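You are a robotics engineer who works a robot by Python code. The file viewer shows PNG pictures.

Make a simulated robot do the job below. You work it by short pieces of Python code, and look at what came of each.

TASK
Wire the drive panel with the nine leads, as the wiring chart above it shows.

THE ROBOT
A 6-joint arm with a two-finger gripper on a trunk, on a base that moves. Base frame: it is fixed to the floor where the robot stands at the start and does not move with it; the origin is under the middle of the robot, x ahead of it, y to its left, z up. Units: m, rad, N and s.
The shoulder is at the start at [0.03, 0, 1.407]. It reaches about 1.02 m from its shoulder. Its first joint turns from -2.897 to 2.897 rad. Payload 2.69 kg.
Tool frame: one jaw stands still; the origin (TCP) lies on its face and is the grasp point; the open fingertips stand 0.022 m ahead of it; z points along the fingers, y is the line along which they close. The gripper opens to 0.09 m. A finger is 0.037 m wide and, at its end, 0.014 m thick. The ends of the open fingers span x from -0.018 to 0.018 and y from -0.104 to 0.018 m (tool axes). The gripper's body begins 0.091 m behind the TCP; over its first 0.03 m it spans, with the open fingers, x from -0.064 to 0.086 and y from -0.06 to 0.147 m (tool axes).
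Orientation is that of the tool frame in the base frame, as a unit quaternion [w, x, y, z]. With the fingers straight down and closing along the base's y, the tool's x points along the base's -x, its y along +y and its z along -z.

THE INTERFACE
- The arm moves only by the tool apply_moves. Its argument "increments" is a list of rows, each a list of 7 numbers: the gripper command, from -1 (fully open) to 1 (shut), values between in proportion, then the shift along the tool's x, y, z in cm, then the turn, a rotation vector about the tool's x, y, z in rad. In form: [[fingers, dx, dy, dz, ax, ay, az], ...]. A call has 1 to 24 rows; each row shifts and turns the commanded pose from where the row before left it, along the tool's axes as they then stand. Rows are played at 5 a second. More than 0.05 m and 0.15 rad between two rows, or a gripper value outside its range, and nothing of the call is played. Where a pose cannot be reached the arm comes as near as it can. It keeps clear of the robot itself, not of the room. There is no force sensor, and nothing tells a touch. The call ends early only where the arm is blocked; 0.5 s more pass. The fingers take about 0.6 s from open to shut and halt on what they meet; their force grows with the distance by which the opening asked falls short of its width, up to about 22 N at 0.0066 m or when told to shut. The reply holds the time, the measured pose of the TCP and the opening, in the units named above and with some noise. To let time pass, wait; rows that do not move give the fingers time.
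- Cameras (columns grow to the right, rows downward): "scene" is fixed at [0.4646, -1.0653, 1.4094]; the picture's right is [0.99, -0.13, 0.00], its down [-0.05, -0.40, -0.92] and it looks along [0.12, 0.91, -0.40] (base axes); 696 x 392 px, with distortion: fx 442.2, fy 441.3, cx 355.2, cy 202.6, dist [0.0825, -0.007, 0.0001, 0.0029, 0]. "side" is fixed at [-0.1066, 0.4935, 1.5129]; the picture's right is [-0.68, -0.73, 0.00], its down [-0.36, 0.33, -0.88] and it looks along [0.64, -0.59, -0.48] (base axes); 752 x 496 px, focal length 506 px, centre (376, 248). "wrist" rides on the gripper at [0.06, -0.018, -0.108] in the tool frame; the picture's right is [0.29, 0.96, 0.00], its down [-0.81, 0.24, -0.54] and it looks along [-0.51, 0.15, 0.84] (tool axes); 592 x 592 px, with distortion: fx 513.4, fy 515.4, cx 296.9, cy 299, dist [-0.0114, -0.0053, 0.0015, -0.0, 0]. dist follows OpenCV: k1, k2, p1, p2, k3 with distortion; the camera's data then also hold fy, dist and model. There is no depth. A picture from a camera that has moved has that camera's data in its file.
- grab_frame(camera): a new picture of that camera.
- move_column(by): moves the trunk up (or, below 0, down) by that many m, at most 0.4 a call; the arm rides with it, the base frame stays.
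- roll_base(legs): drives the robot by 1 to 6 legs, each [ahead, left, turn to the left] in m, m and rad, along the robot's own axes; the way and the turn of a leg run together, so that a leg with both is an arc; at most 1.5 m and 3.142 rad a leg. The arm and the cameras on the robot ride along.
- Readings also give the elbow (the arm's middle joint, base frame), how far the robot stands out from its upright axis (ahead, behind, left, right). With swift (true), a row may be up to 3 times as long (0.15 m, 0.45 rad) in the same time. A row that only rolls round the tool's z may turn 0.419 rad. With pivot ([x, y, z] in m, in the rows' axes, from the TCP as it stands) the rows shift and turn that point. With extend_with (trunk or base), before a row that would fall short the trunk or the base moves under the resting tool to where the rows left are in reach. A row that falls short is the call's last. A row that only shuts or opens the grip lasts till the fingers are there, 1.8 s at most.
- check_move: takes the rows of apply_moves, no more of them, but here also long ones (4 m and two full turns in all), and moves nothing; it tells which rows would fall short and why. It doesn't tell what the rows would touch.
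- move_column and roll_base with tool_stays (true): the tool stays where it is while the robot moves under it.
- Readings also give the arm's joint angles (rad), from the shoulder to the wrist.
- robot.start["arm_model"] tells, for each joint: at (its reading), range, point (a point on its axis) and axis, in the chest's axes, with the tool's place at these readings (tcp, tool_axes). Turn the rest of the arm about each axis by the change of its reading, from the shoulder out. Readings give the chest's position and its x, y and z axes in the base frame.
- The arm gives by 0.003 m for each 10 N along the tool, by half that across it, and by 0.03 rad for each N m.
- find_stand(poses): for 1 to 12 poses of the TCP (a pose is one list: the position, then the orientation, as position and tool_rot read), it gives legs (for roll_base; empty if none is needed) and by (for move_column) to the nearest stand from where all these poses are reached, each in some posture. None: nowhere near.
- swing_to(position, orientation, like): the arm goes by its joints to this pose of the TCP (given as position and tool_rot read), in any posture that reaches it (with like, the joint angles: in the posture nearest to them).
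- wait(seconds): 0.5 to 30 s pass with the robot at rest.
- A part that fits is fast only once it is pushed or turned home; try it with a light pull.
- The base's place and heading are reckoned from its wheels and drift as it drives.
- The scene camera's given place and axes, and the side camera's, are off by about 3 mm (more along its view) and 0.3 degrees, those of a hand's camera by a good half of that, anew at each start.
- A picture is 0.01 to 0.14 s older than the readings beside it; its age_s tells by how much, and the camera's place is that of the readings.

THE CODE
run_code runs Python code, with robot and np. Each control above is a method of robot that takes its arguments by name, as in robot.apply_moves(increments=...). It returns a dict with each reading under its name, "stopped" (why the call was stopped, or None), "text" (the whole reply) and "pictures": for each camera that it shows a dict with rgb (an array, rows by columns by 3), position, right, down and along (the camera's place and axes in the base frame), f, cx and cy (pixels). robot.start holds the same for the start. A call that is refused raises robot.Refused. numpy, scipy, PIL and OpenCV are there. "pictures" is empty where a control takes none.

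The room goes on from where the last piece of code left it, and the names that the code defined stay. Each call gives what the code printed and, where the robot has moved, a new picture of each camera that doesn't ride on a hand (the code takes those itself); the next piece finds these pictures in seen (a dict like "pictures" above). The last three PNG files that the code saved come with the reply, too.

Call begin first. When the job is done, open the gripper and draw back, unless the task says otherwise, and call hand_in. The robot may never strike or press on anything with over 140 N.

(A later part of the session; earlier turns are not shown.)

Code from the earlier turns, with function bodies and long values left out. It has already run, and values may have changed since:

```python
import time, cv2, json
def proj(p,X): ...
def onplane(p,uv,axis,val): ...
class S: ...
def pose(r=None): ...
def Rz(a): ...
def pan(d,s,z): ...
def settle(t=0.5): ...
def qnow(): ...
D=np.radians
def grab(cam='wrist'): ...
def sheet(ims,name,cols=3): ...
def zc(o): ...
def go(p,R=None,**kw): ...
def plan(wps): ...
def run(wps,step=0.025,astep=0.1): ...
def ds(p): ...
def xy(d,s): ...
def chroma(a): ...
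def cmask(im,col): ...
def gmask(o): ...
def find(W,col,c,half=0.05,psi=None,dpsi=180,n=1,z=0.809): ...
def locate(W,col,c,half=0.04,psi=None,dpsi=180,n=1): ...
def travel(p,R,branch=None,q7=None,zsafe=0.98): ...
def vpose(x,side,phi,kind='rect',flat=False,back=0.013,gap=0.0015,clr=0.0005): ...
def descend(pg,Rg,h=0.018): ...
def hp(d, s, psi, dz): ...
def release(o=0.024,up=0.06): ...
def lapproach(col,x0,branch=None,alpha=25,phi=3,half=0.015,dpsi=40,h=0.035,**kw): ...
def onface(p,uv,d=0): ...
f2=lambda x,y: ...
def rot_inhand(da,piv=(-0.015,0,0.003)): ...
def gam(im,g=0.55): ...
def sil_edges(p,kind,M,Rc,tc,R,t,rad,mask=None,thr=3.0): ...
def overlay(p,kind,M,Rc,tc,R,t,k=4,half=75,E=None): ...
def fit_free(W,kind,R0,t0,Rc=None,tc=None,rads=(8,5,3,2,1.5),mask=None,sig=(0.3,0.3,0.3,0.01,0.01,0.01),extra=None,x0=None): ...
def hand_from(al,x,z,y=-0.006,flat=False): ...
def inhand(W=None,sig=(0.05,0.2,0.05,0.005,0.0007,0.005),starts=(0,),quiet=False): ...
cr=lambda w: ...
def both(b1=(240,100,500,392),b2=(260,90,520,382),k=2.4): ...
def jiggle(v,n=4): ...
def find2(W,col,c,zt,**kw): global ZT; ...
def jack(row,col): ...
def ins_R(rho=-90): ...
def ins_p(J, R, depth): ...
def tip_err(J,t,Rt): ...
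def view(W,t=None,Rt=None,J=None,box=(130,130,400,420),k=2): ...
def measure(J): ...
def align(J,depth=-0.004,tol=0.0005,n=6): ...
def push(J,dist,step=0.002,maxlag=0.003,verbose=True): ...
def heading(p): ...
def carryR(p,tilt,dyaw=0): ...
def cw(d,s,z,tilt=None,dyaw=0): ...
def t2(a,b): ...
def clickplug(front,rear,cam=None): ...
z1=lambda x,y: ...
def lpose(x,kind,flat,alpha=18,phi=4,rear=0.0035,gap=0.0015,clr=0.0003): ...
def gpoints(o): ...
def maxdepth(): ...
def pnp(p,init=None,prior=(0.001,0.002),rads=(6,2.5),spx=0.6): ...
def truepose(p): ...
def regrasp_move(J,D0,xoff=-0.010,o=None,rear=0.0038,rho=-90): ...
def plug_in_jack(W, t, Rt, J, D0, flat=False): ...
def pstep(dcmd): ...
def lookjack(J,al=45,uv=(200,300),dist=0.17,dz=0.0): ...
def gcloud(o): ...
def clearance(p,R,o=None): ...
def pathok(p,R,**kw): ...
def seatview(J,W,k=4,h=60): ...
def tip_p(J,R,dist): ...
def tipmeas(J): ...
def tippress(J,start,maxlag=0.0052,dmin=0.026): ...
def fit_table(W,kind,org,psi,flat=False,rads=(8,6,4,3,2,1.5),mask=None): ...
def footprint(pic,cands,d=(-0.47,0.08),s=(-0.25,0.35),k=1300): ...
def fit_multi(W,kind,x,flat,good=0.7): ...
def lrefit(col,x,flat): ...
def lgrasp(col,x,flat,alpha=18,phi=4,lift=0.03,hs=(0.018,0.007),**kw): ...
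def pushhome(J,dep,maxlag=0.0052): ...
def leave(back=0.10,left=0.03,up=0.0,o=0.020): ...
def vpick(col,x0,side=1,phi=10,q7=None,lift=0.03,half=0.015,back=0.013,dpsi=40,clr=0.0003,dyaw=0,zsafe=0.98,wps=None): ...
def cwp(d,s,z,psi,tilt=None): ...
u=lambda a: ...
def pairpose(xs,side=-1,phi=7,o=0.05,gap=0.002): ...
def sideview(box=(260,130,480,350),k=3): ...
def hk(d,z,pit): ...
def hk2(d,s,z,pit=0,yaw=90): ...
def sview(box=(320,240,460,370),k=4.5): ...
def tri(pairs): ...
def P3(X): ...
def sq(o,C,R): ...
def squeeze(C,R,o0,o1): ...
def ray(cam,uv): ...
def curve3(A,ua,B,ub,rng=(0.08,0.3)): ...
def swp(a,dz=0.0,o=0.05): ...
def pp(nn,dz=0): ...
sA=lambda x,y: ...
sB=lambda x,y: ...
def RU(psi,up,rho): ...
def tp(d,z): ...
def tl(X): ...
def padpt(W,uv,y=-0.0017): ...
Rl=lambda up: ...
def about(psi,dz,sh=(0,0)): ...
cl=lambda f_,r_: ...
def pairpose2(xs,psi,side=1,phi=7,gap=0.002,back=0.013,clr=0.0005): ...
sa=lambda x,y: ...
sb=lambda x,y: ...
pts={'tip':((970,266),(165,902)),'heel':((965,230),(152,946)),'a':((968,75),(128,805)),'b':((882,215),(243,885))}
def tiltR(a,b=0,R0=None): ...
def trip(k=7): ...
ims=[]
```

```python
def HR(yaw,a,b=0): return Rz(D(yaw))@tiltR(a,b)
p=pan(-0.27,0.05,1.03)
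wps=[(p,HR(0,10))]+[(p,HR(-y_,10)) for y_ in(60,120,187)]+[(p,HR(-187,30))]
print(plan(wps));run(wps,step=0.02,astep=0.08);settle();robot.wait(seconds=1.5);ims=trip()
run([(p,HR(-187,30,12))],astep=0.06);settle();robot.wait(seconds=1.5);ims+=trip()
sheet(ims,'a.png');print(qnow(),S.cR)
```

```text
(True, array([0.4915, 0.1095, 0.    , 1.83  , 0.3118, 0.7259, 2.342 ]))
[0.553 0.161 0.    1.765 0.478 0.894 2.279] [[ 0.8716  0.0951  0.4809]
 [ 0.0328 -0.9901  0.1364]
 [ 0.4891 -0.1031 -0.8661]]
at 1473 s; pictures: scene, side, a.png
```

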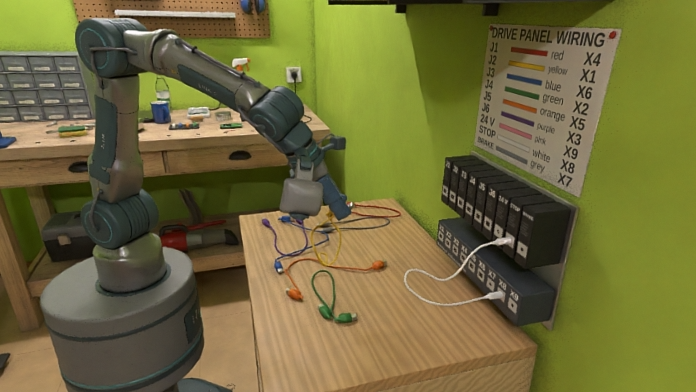

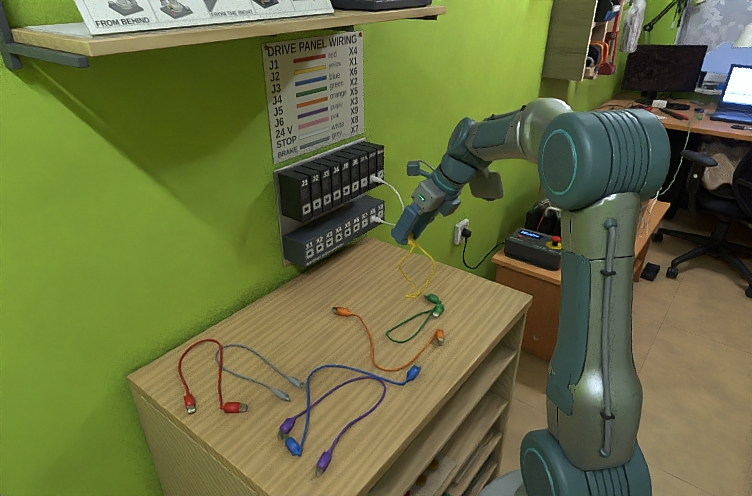

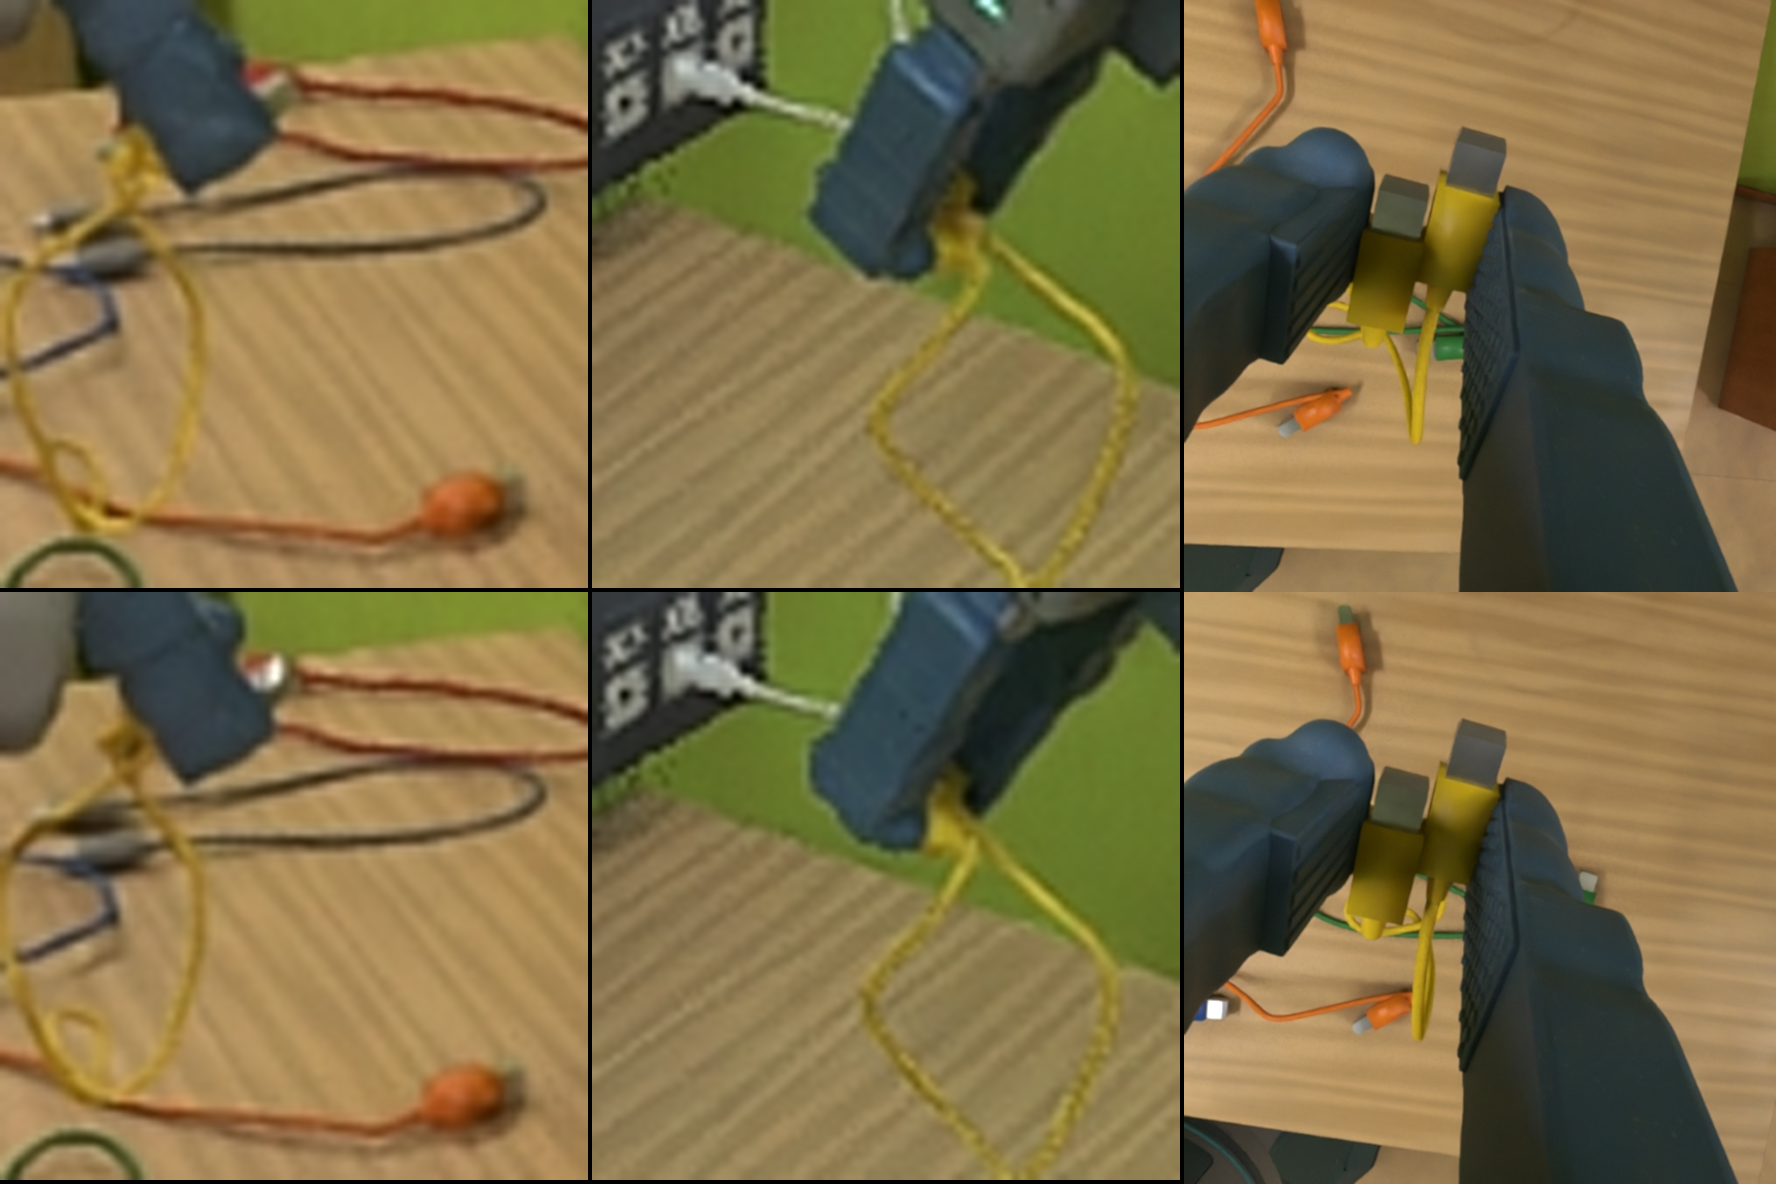

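```python
run([(pan(-0.2,0.02,1.0),HR(-187,38,0))],astep=0.06,step=0.015);settle();robot.wait(seconds=1.5)
def trip(c=None,k=7,h=42):
    c=S.cp+[-0.02,0,-0.10] if c is None else c
    A=grab('scene');B=grab('side');S.A,S.B=A,B;out=[];S.org=[];S.k=k
    for C in(A,B):
        uv=proj(C,c).astype(int);x0,y0=max(uv[0]-h,0),min(max(uv[1]-h,0),C['rgb'].shape[0]-2*h);S.org.append((x0,y0))
        out.append(cv2.resize(C['rgb'][y0:y0+2*h,x0:x0+2*h],None,fx=k,fy=k,interpolation=cv2.INTER_CUBIC))
    S.W=grab();return out+[S.W['rgb']]
def t3(a=None,b=None,w=None,pitch=592):
    pr=[]
    if a: pr.append((S.A,(S.org[0][0]+(a[0]+.5)/S.k-.5,S.org[0][1]+(a[1]%pitch+.5)/S.k-.5)))
    if b: pr.append((S.B,(S.org[1][0]+(b[0]-pitch+.5)/S.k-.5,S.org[1][1]+(b[1]%pitch+.5)/S.k-.5)))
    if w: pr.append((S.W,(w[0]-2*pitch,w[1]%pitch)))
    X=tri(pr);print(P3(X),'rel',(P3(X)-P3(S.cp)).round(3));return X
sheet(trip(),'a.png')
```

```text
at 1480 s; pictures: scene, side, a.png
```

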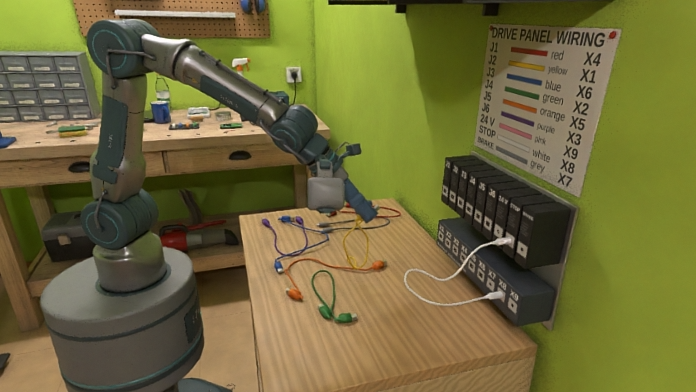

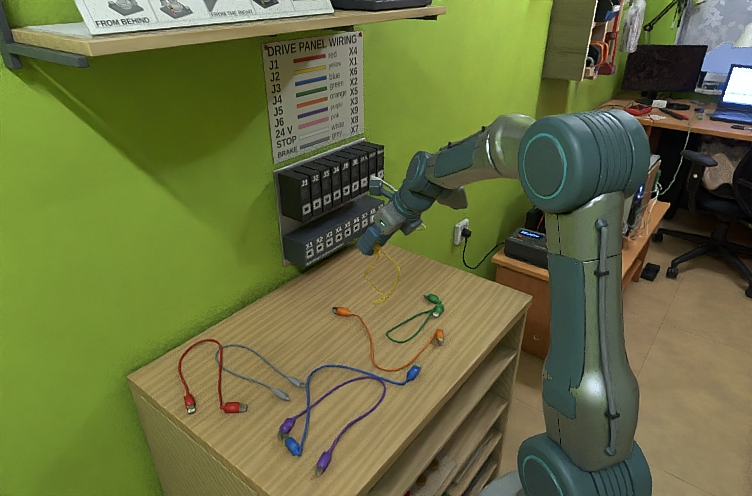

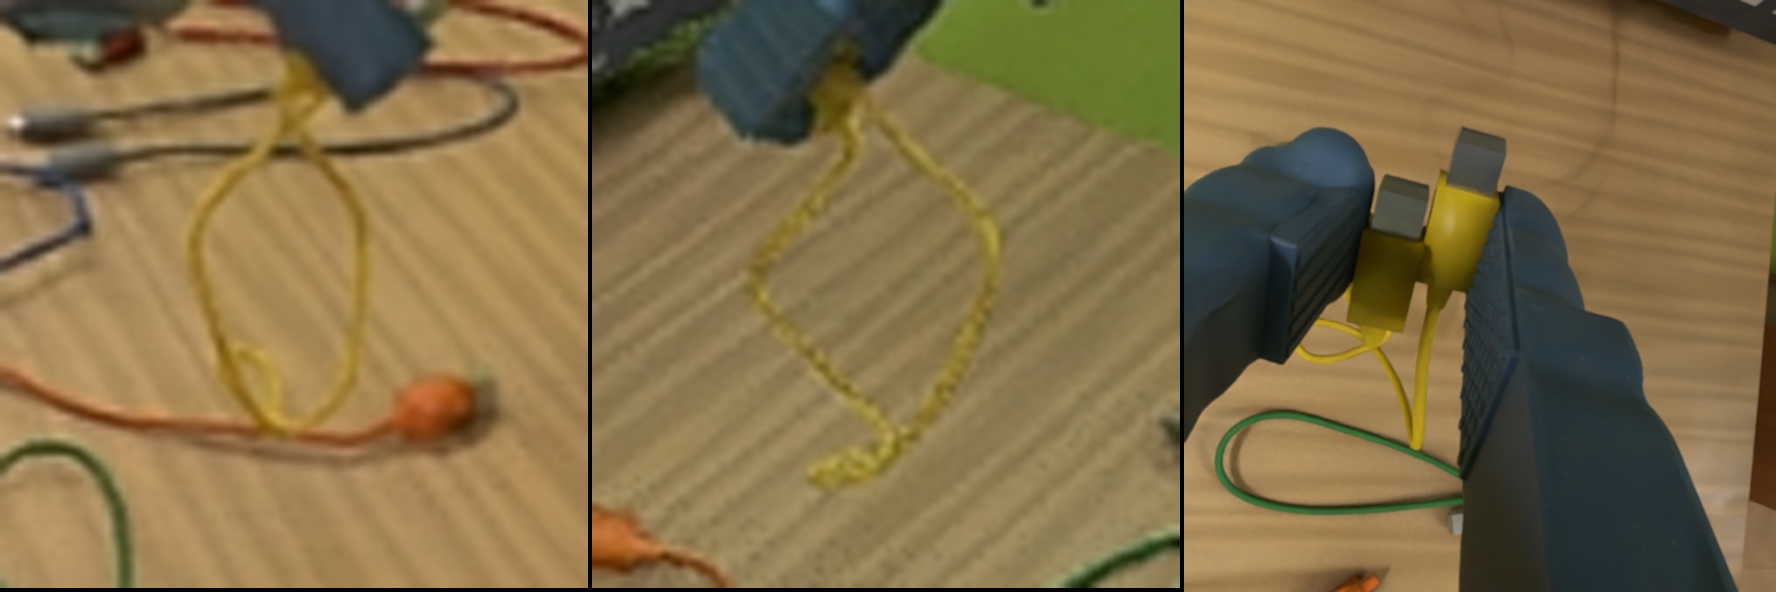

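```python
Xt=t3((245,347),(810,475));Xh=t3((285,432),(892,452));Xo=t3((392,425),(668,552));t3((345,441),(705,568))
t3((285,432),None,(1375,340))
Xb=onplane(S.A,(S.org[0][0]+385/7,S.org[0][1]+428/7),2,0.806);print(P3(Xb))
```

```text
[-0.2234 -0.0303  0.8584] rel [-0.023 -0.05  -0.142]
[-0.2232  0.0108  0.8466] rel [-0.023 -0.009 -0.153]
[-0.1675 -0.0387  0.8098] rel [ 0.032 -0.059 -0.19 ]
[-0.1843 -0.0375  0.8084] rel [ 0.016 -0.057 -0.192]
[-0.2221  0.0101  0.8463] rel [-0.022 -0.01  -0.154]
[-0.1677 -0.0415  0.806 ]
at 1480 s; pictures: none, as the robot has not moved
```

```python
R=S.cR.copy()
run([(pan(-0.157,0.055,0.97),R)],step=0.01);settle();robot.wait(seconds=1.5)
run([(pan(-0.157,0.055,0.954),R),(pan(-0.157,0.04,0.952),R),(pan(-0.157,0.02,0.947),R)],step=0.004);settle();c=pan(-0.17,0,0.83);ims=trip(c);print(P3(pose()[0]))
run([(pan(-0.157,0.0,0.943),R)],step=0.004);settle();ims+=trip(c);print(P3(pose()[0]))
sheet(ims,'a.png')
```

```text
[-0.1571  0.0209  0.9433]
[-0.1574 -0.0004  0.9407]
at 1494 s; pictures: scene, side, a.png
```

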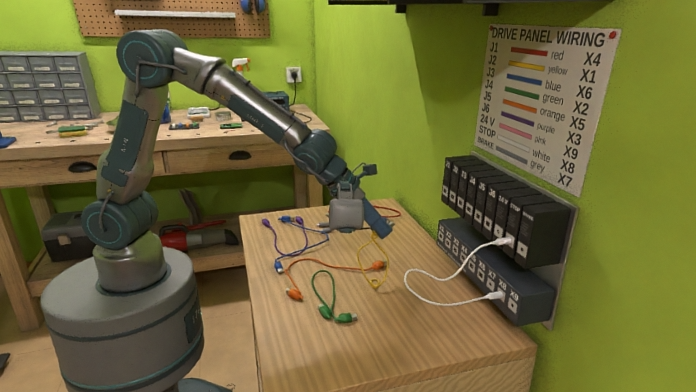

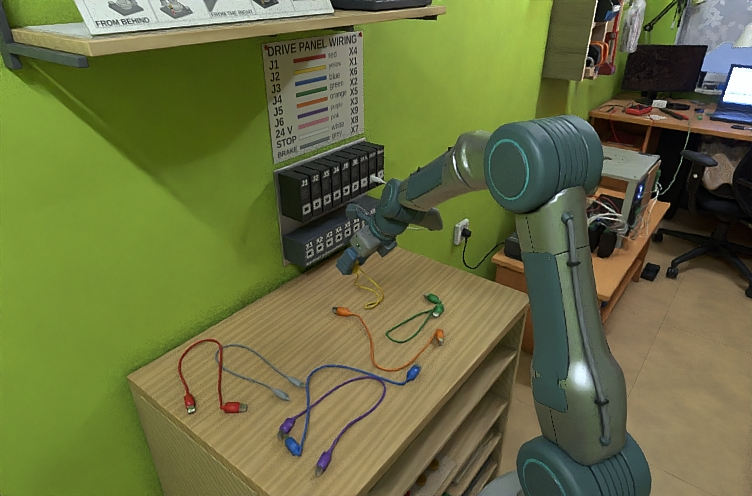

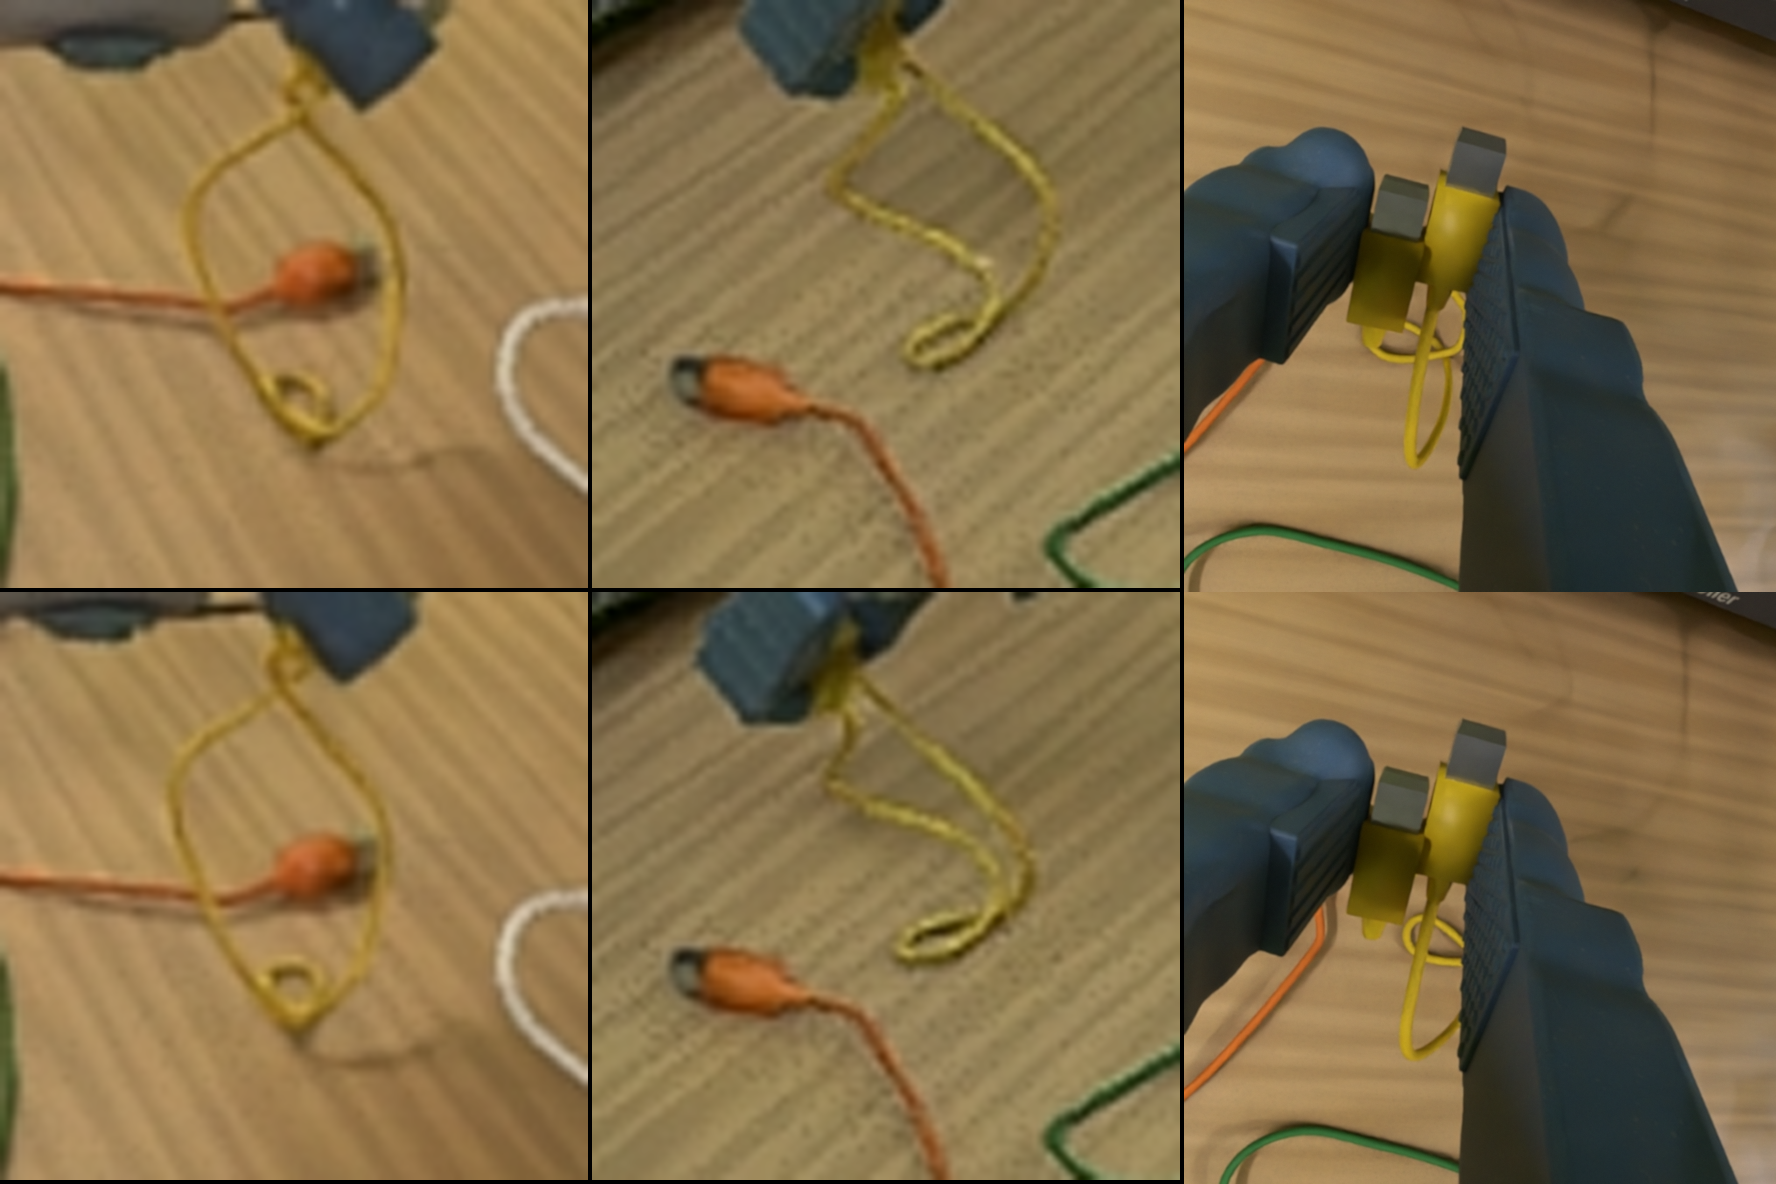

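```python
t3((292,965),(897,948),(1405,938));ims=[];c=pan(-0.17,-0.03,0.83)
for s_ in(-0.03,-0.05,-0.075):
    run([(pan(-0.157,s_,0.943),R)],step=0.004);settle();ims+=trip(c)
sheet(ims,'a.png')
```

```text
[-0.1739  0.0034  0.8059] rel [-0.017  0.003 -0.137]
at 1507 s; pictures: scene, side, a.png
```

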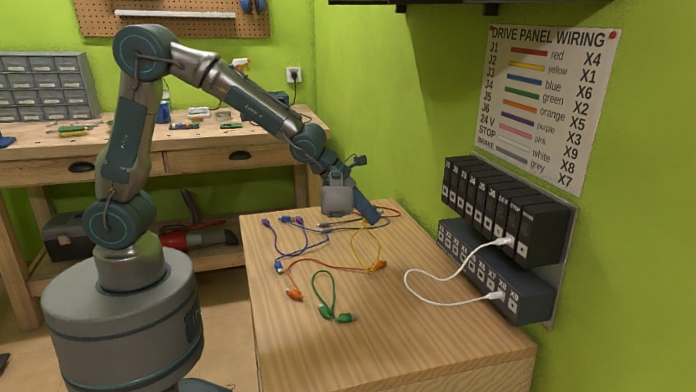

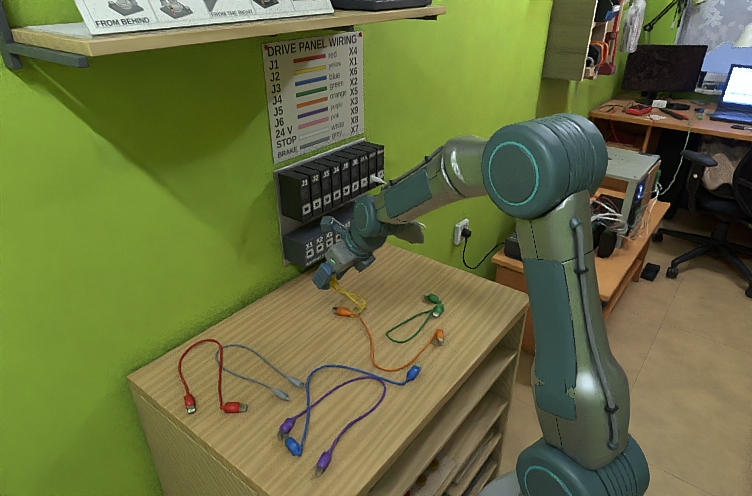

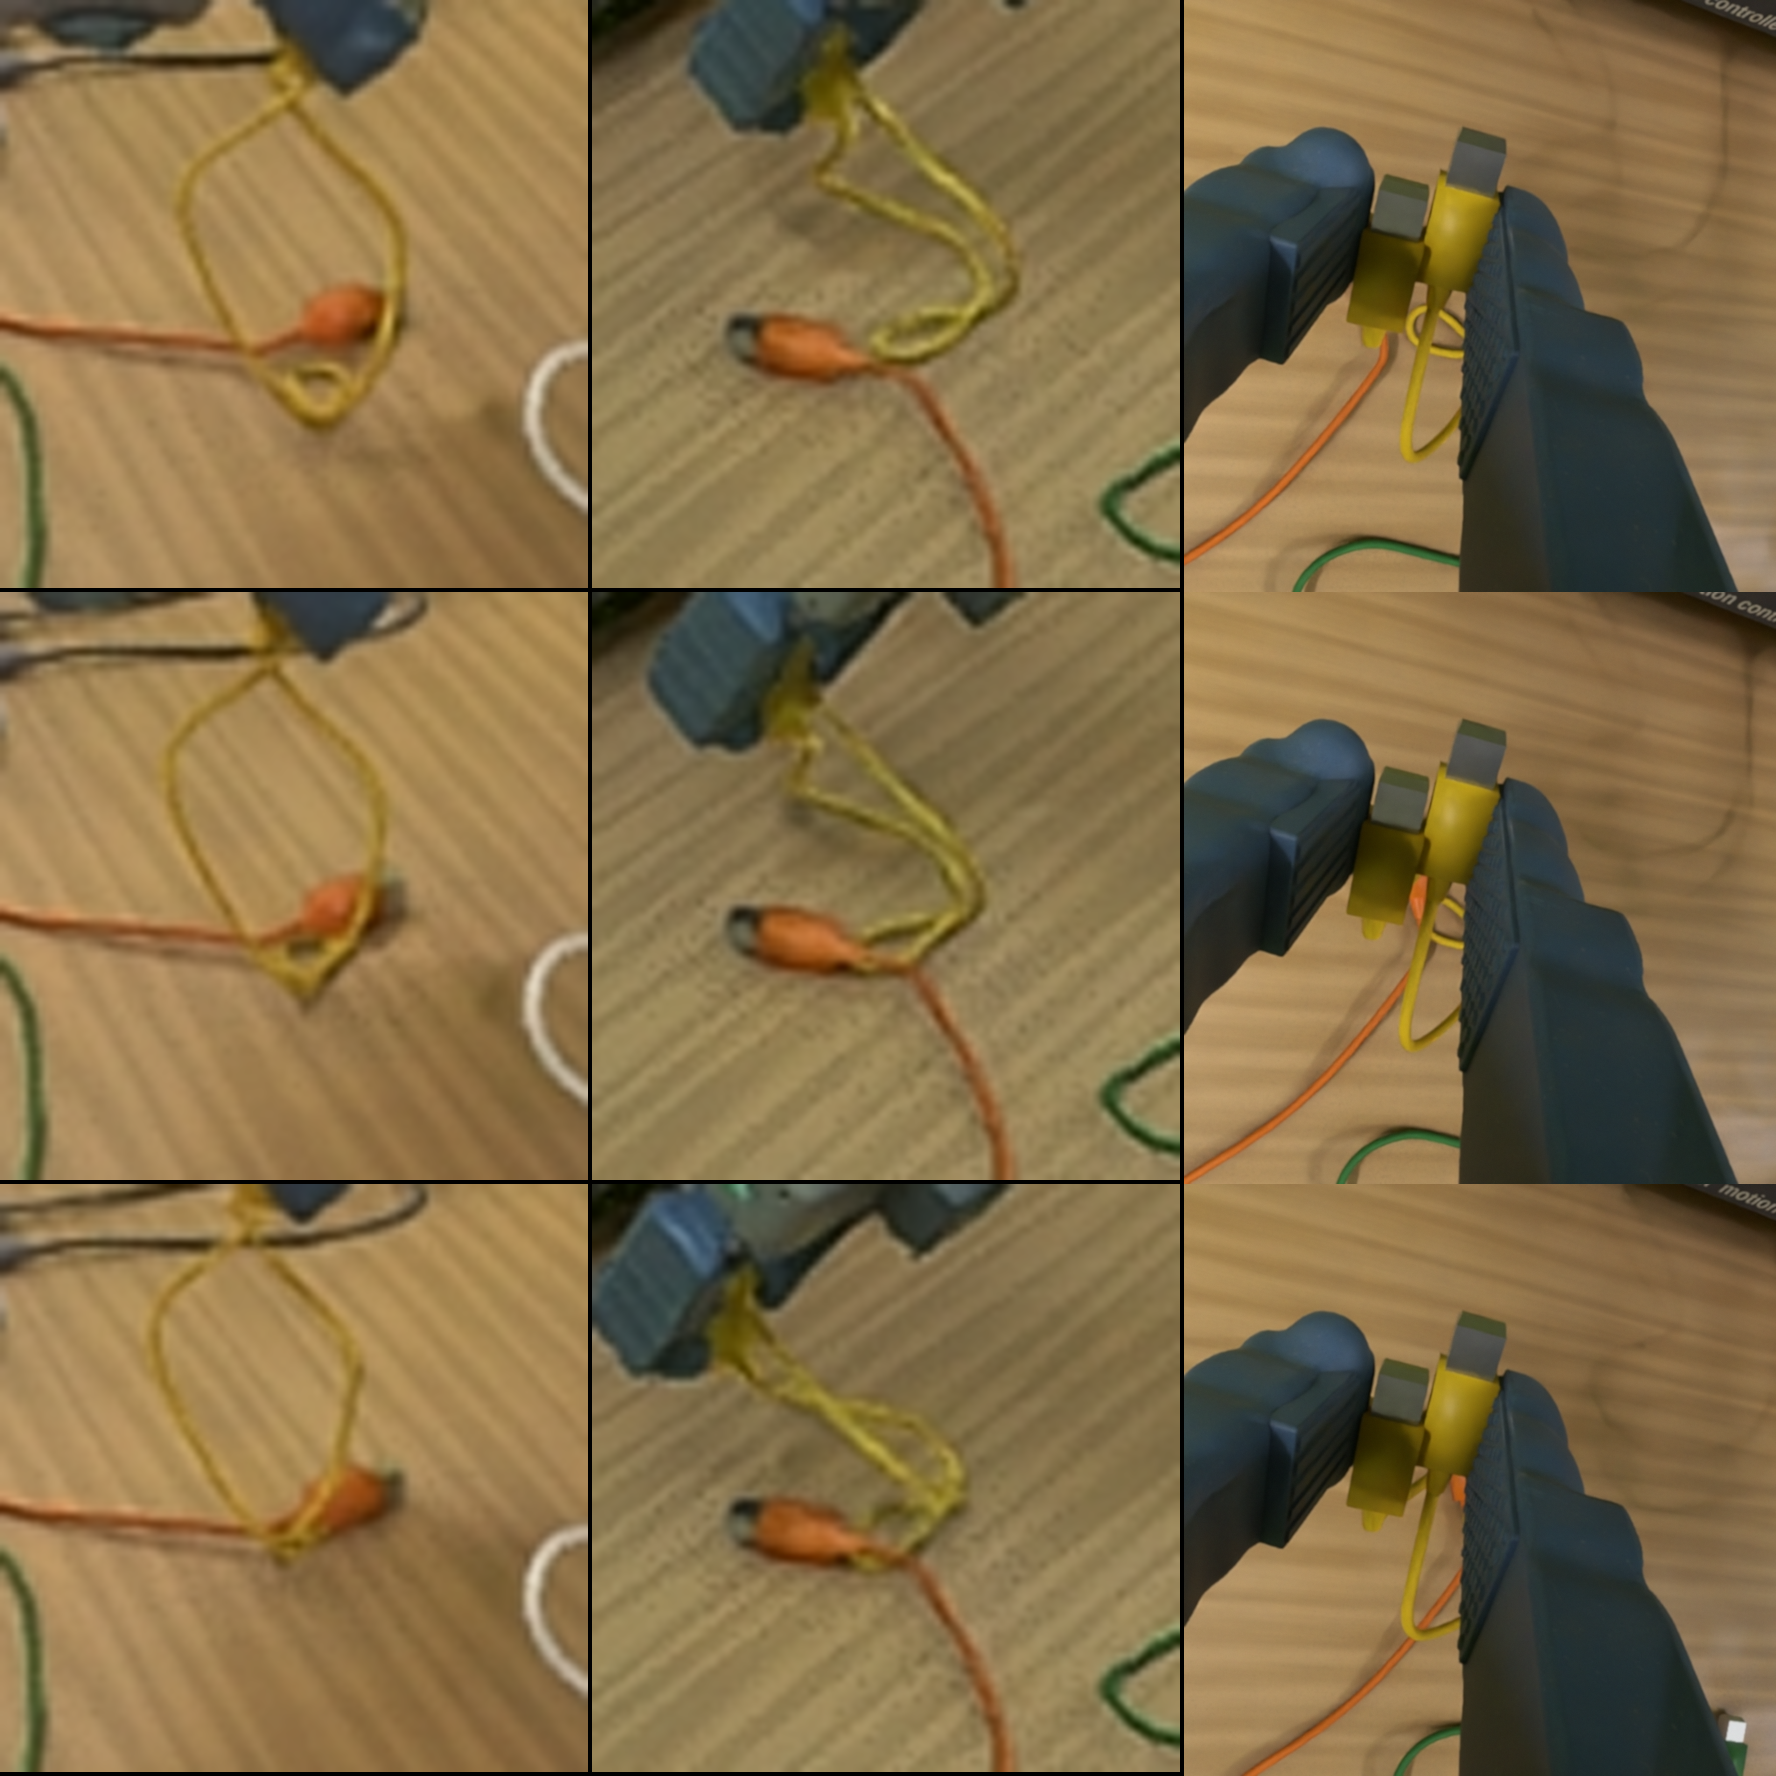

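```python
run([(pan(-0.157,-0.03,0.947),R),(pan(-0.157,0.02,0.955),R),(pan(-0.18,0.05,0.975),R)],step=0.006);settle();robot.wait(seconds=1.5);ims=trip(c)
run([(pan(-0.18,0.05,0.957),R),(pan(-0.18,0.03,0.952),R),(pan(-0.18,0.0,0.946),R),(pan(-0.18,-0.045,0.946),R)],step=0.004);settle();ims+=trip(c)
run([(pan(-0.18,-0.07,0.946),R)],step=0.004);settle();ims+=trip(c)
sheet(ims,'a.png')
```

```text
at 1530 s; pictures: scene, side, a.png
```

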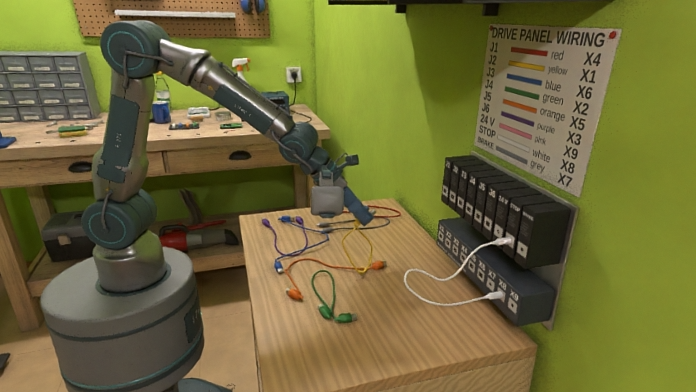

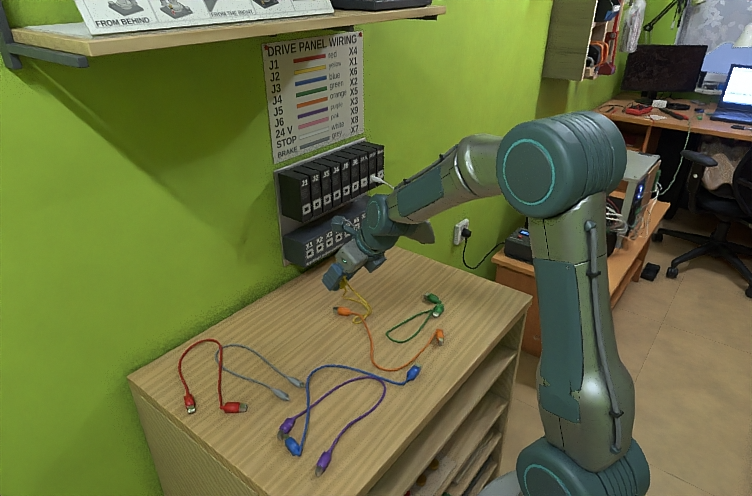

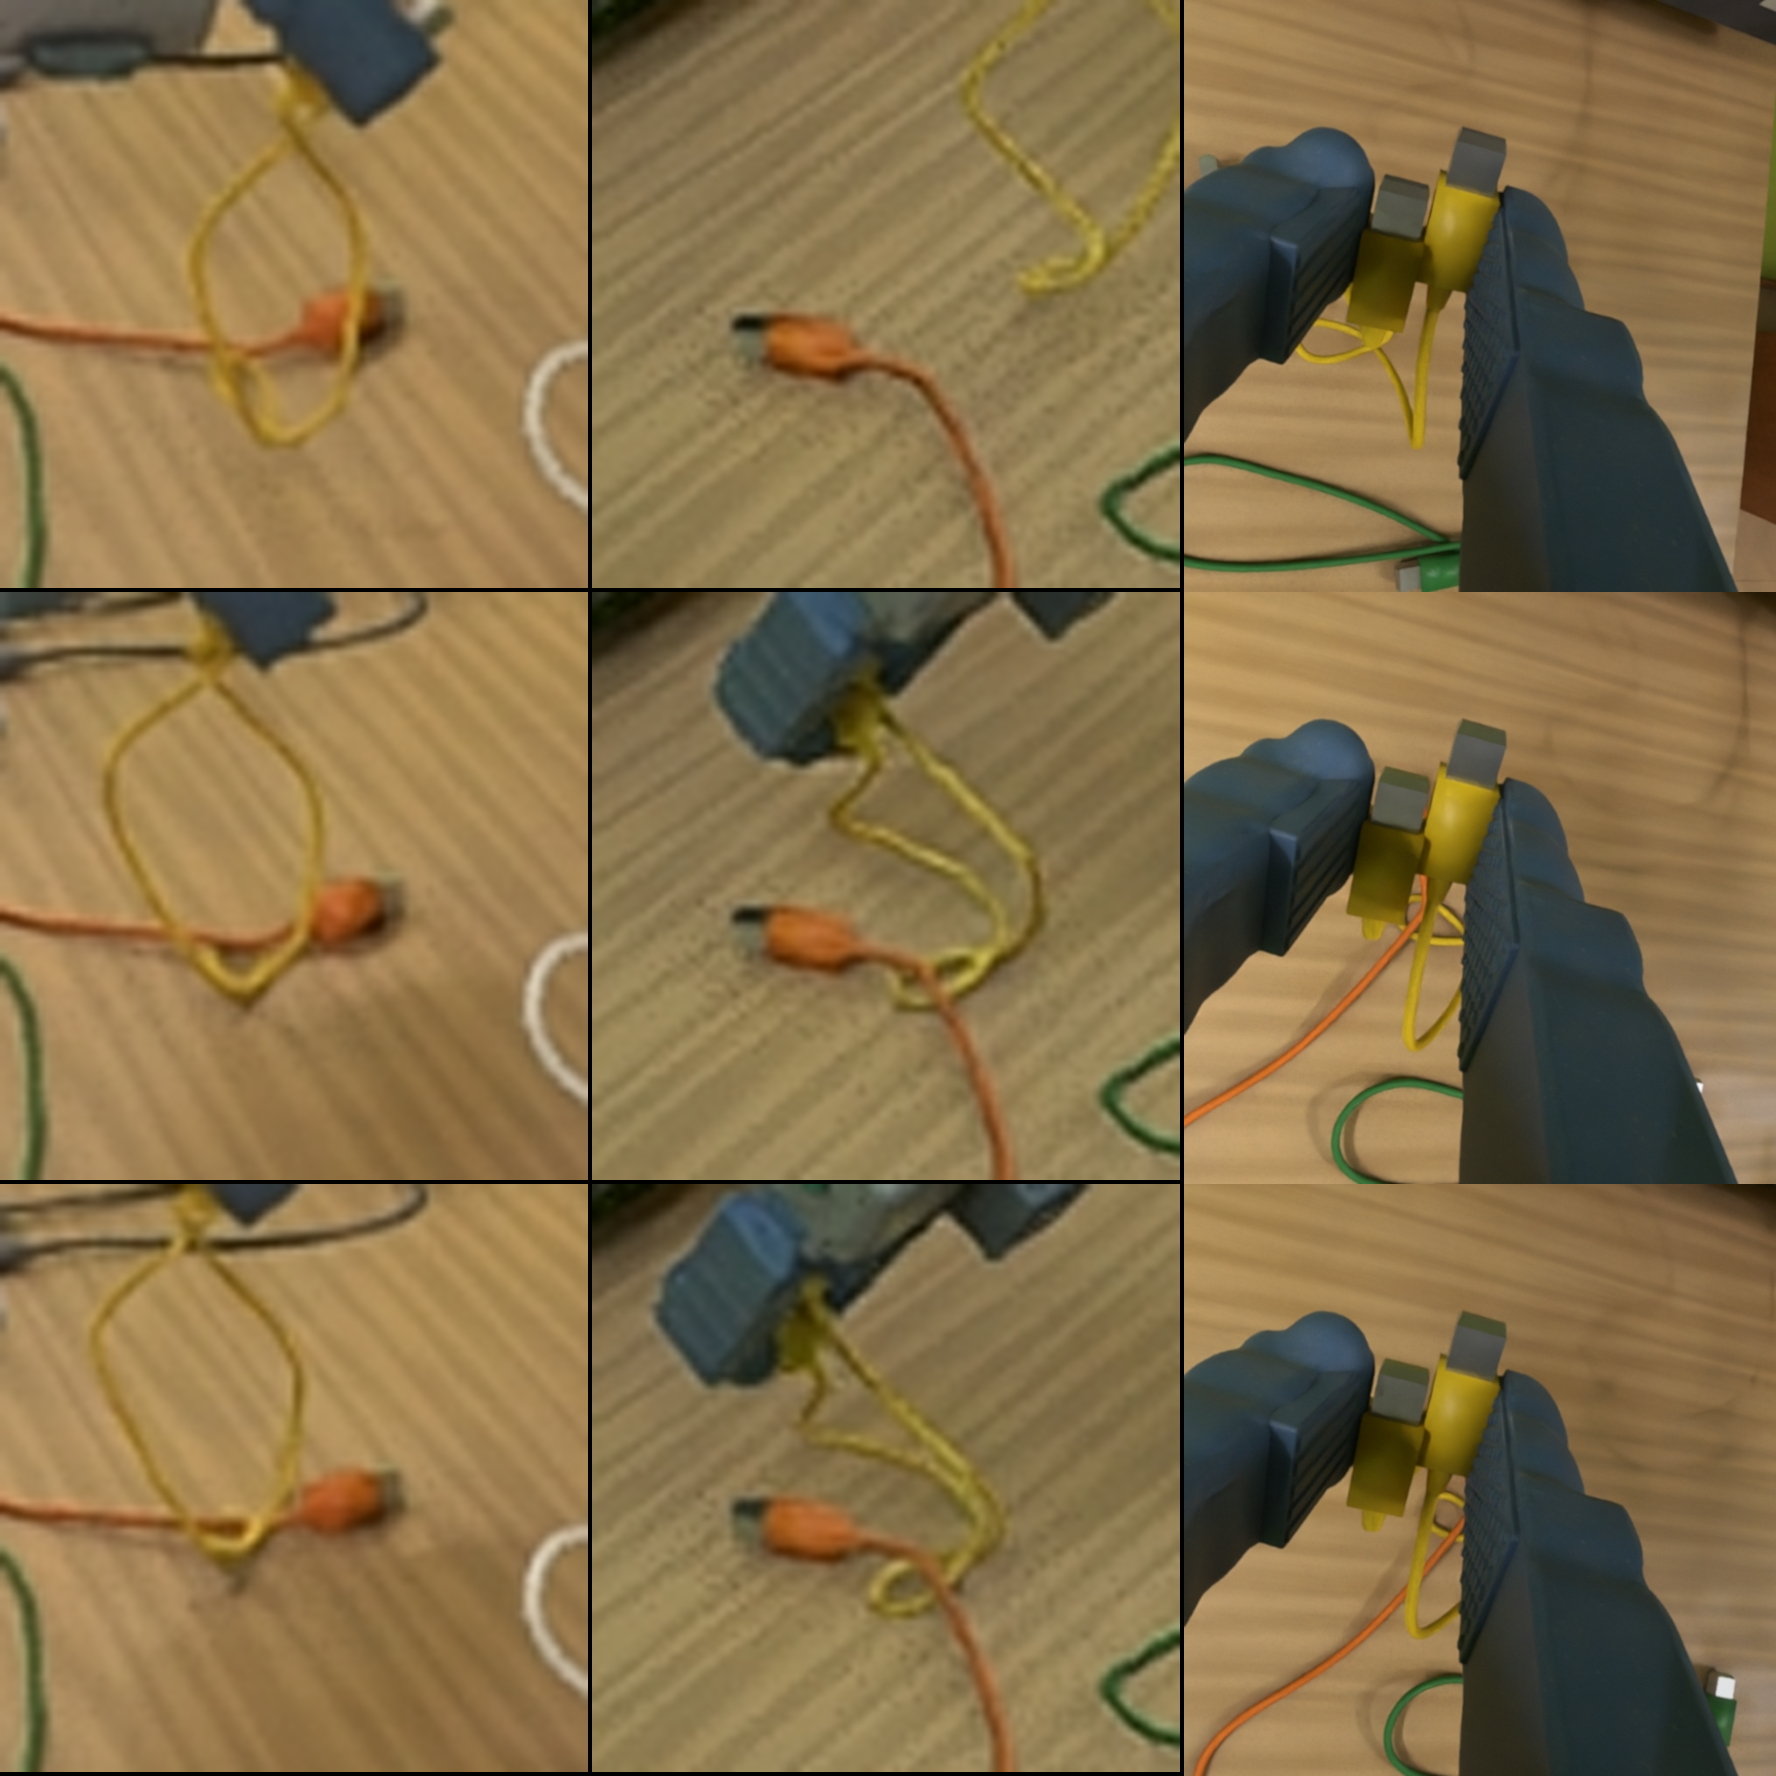

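```python
run([(pan(-0.18,-0.08,0.946),R),(pan(-0.18,-0.05,0.957),R),(pan(-0.18,-0.04,0.975),R)],step=0.004);settle();ims=trip(c)
run([(pan(-0.18,-0.04,1.0),R)],step=0.005);settle();c=pan(-0.19,-0.03,0.86);ims+=trip(c)
run([(pan(-0.19,-0.04,1.04),R)],step=0.005);settle();ims+=trip(c)
sheet(ims,'a.png')
```

```text
at 1544 s; pictures: scene, side, a.png
```

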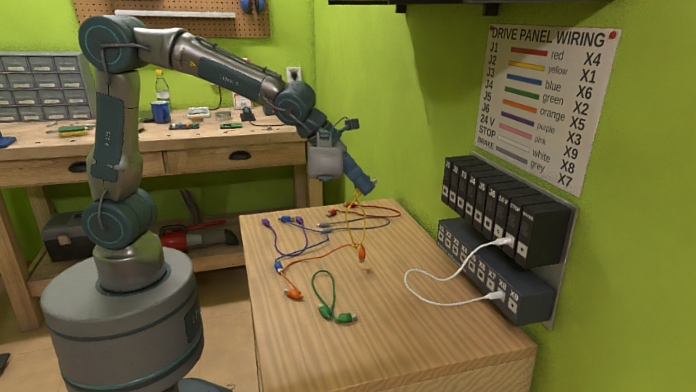

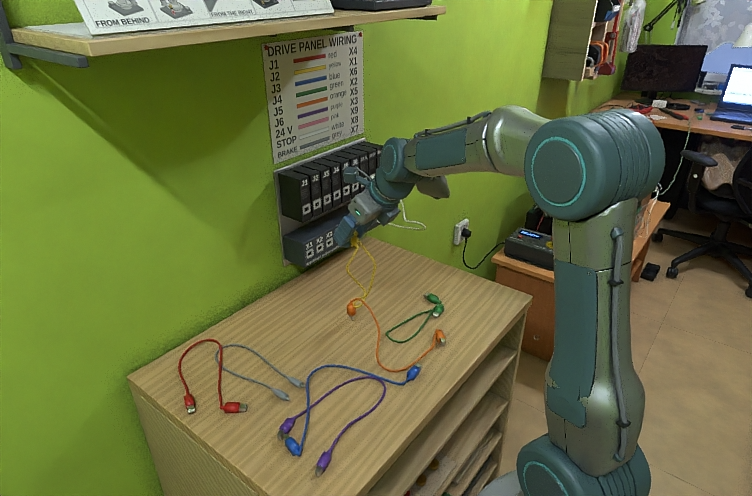

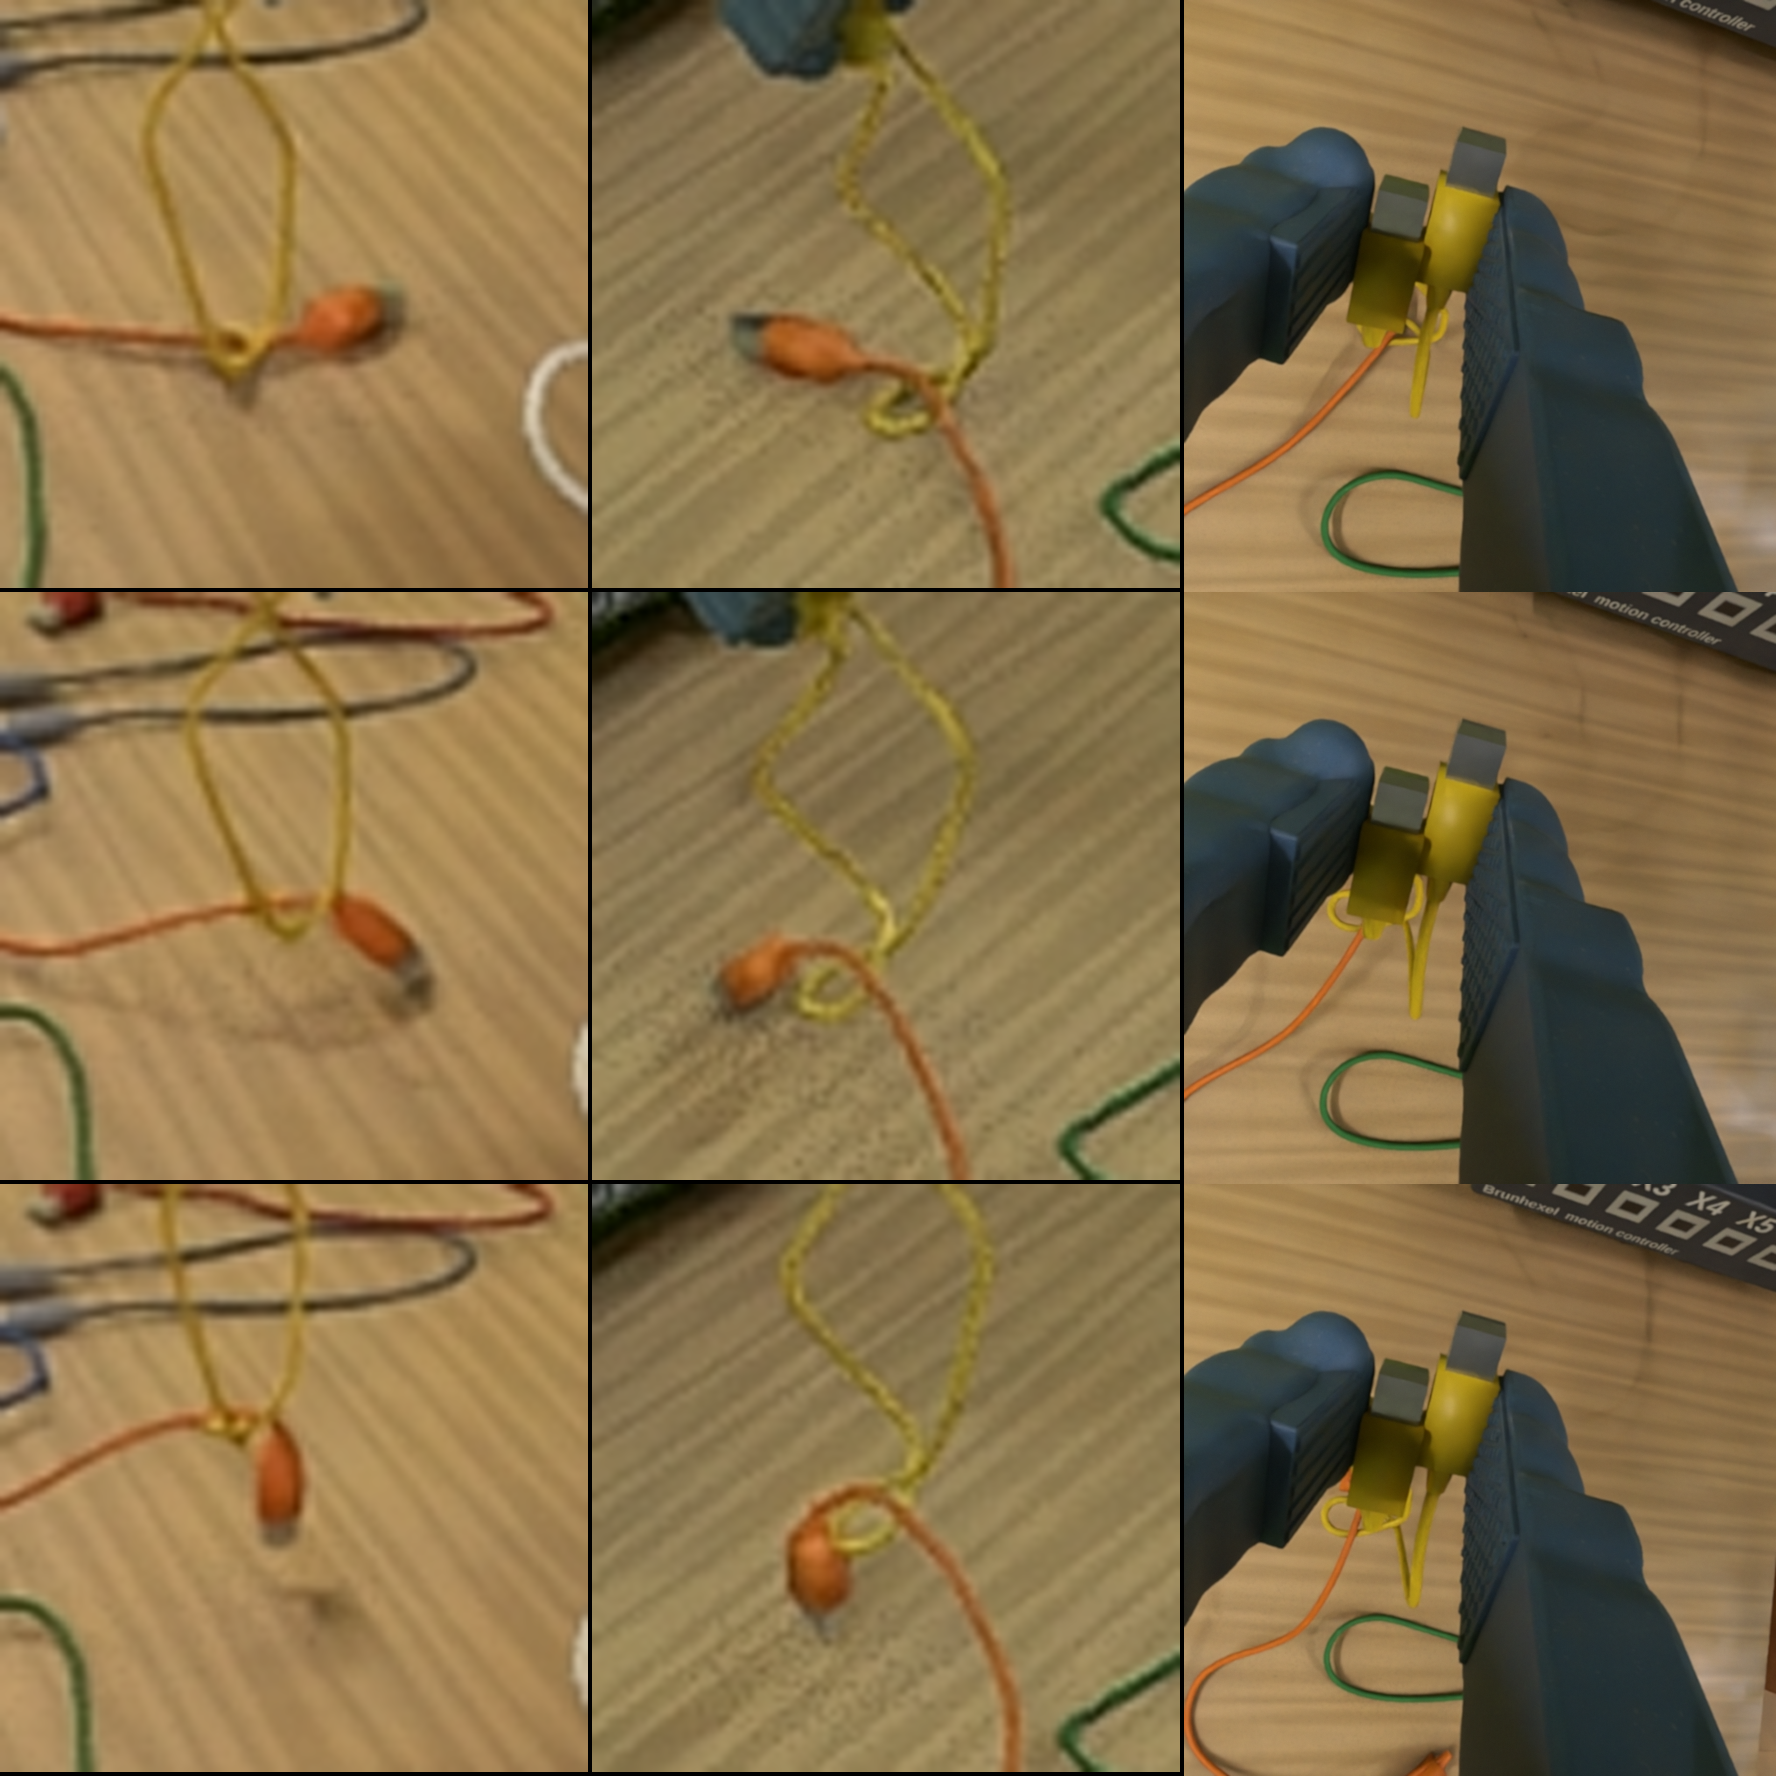

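```python
run([(pan(-0.175,-0.04,1.015),R),(pan(-0.195,-0.04,0.99),R),(pan(-0.2,-0.04,0.965),R)],step=0.005);settle();c=pan(-0.21,-0.04,0.83);ims=trip(c)
run([(pan(-0.225,-0.06,0.96),R)],step=0.004);settle();ims+=trip(c)
run([(pan(-0.255,-0.085,0.96),R)],step=0.004);settle();ims+=trip(c)
sheet(ims,'a.png')
```

```text
at 1560 s; pictures: scene, side, a.png
```

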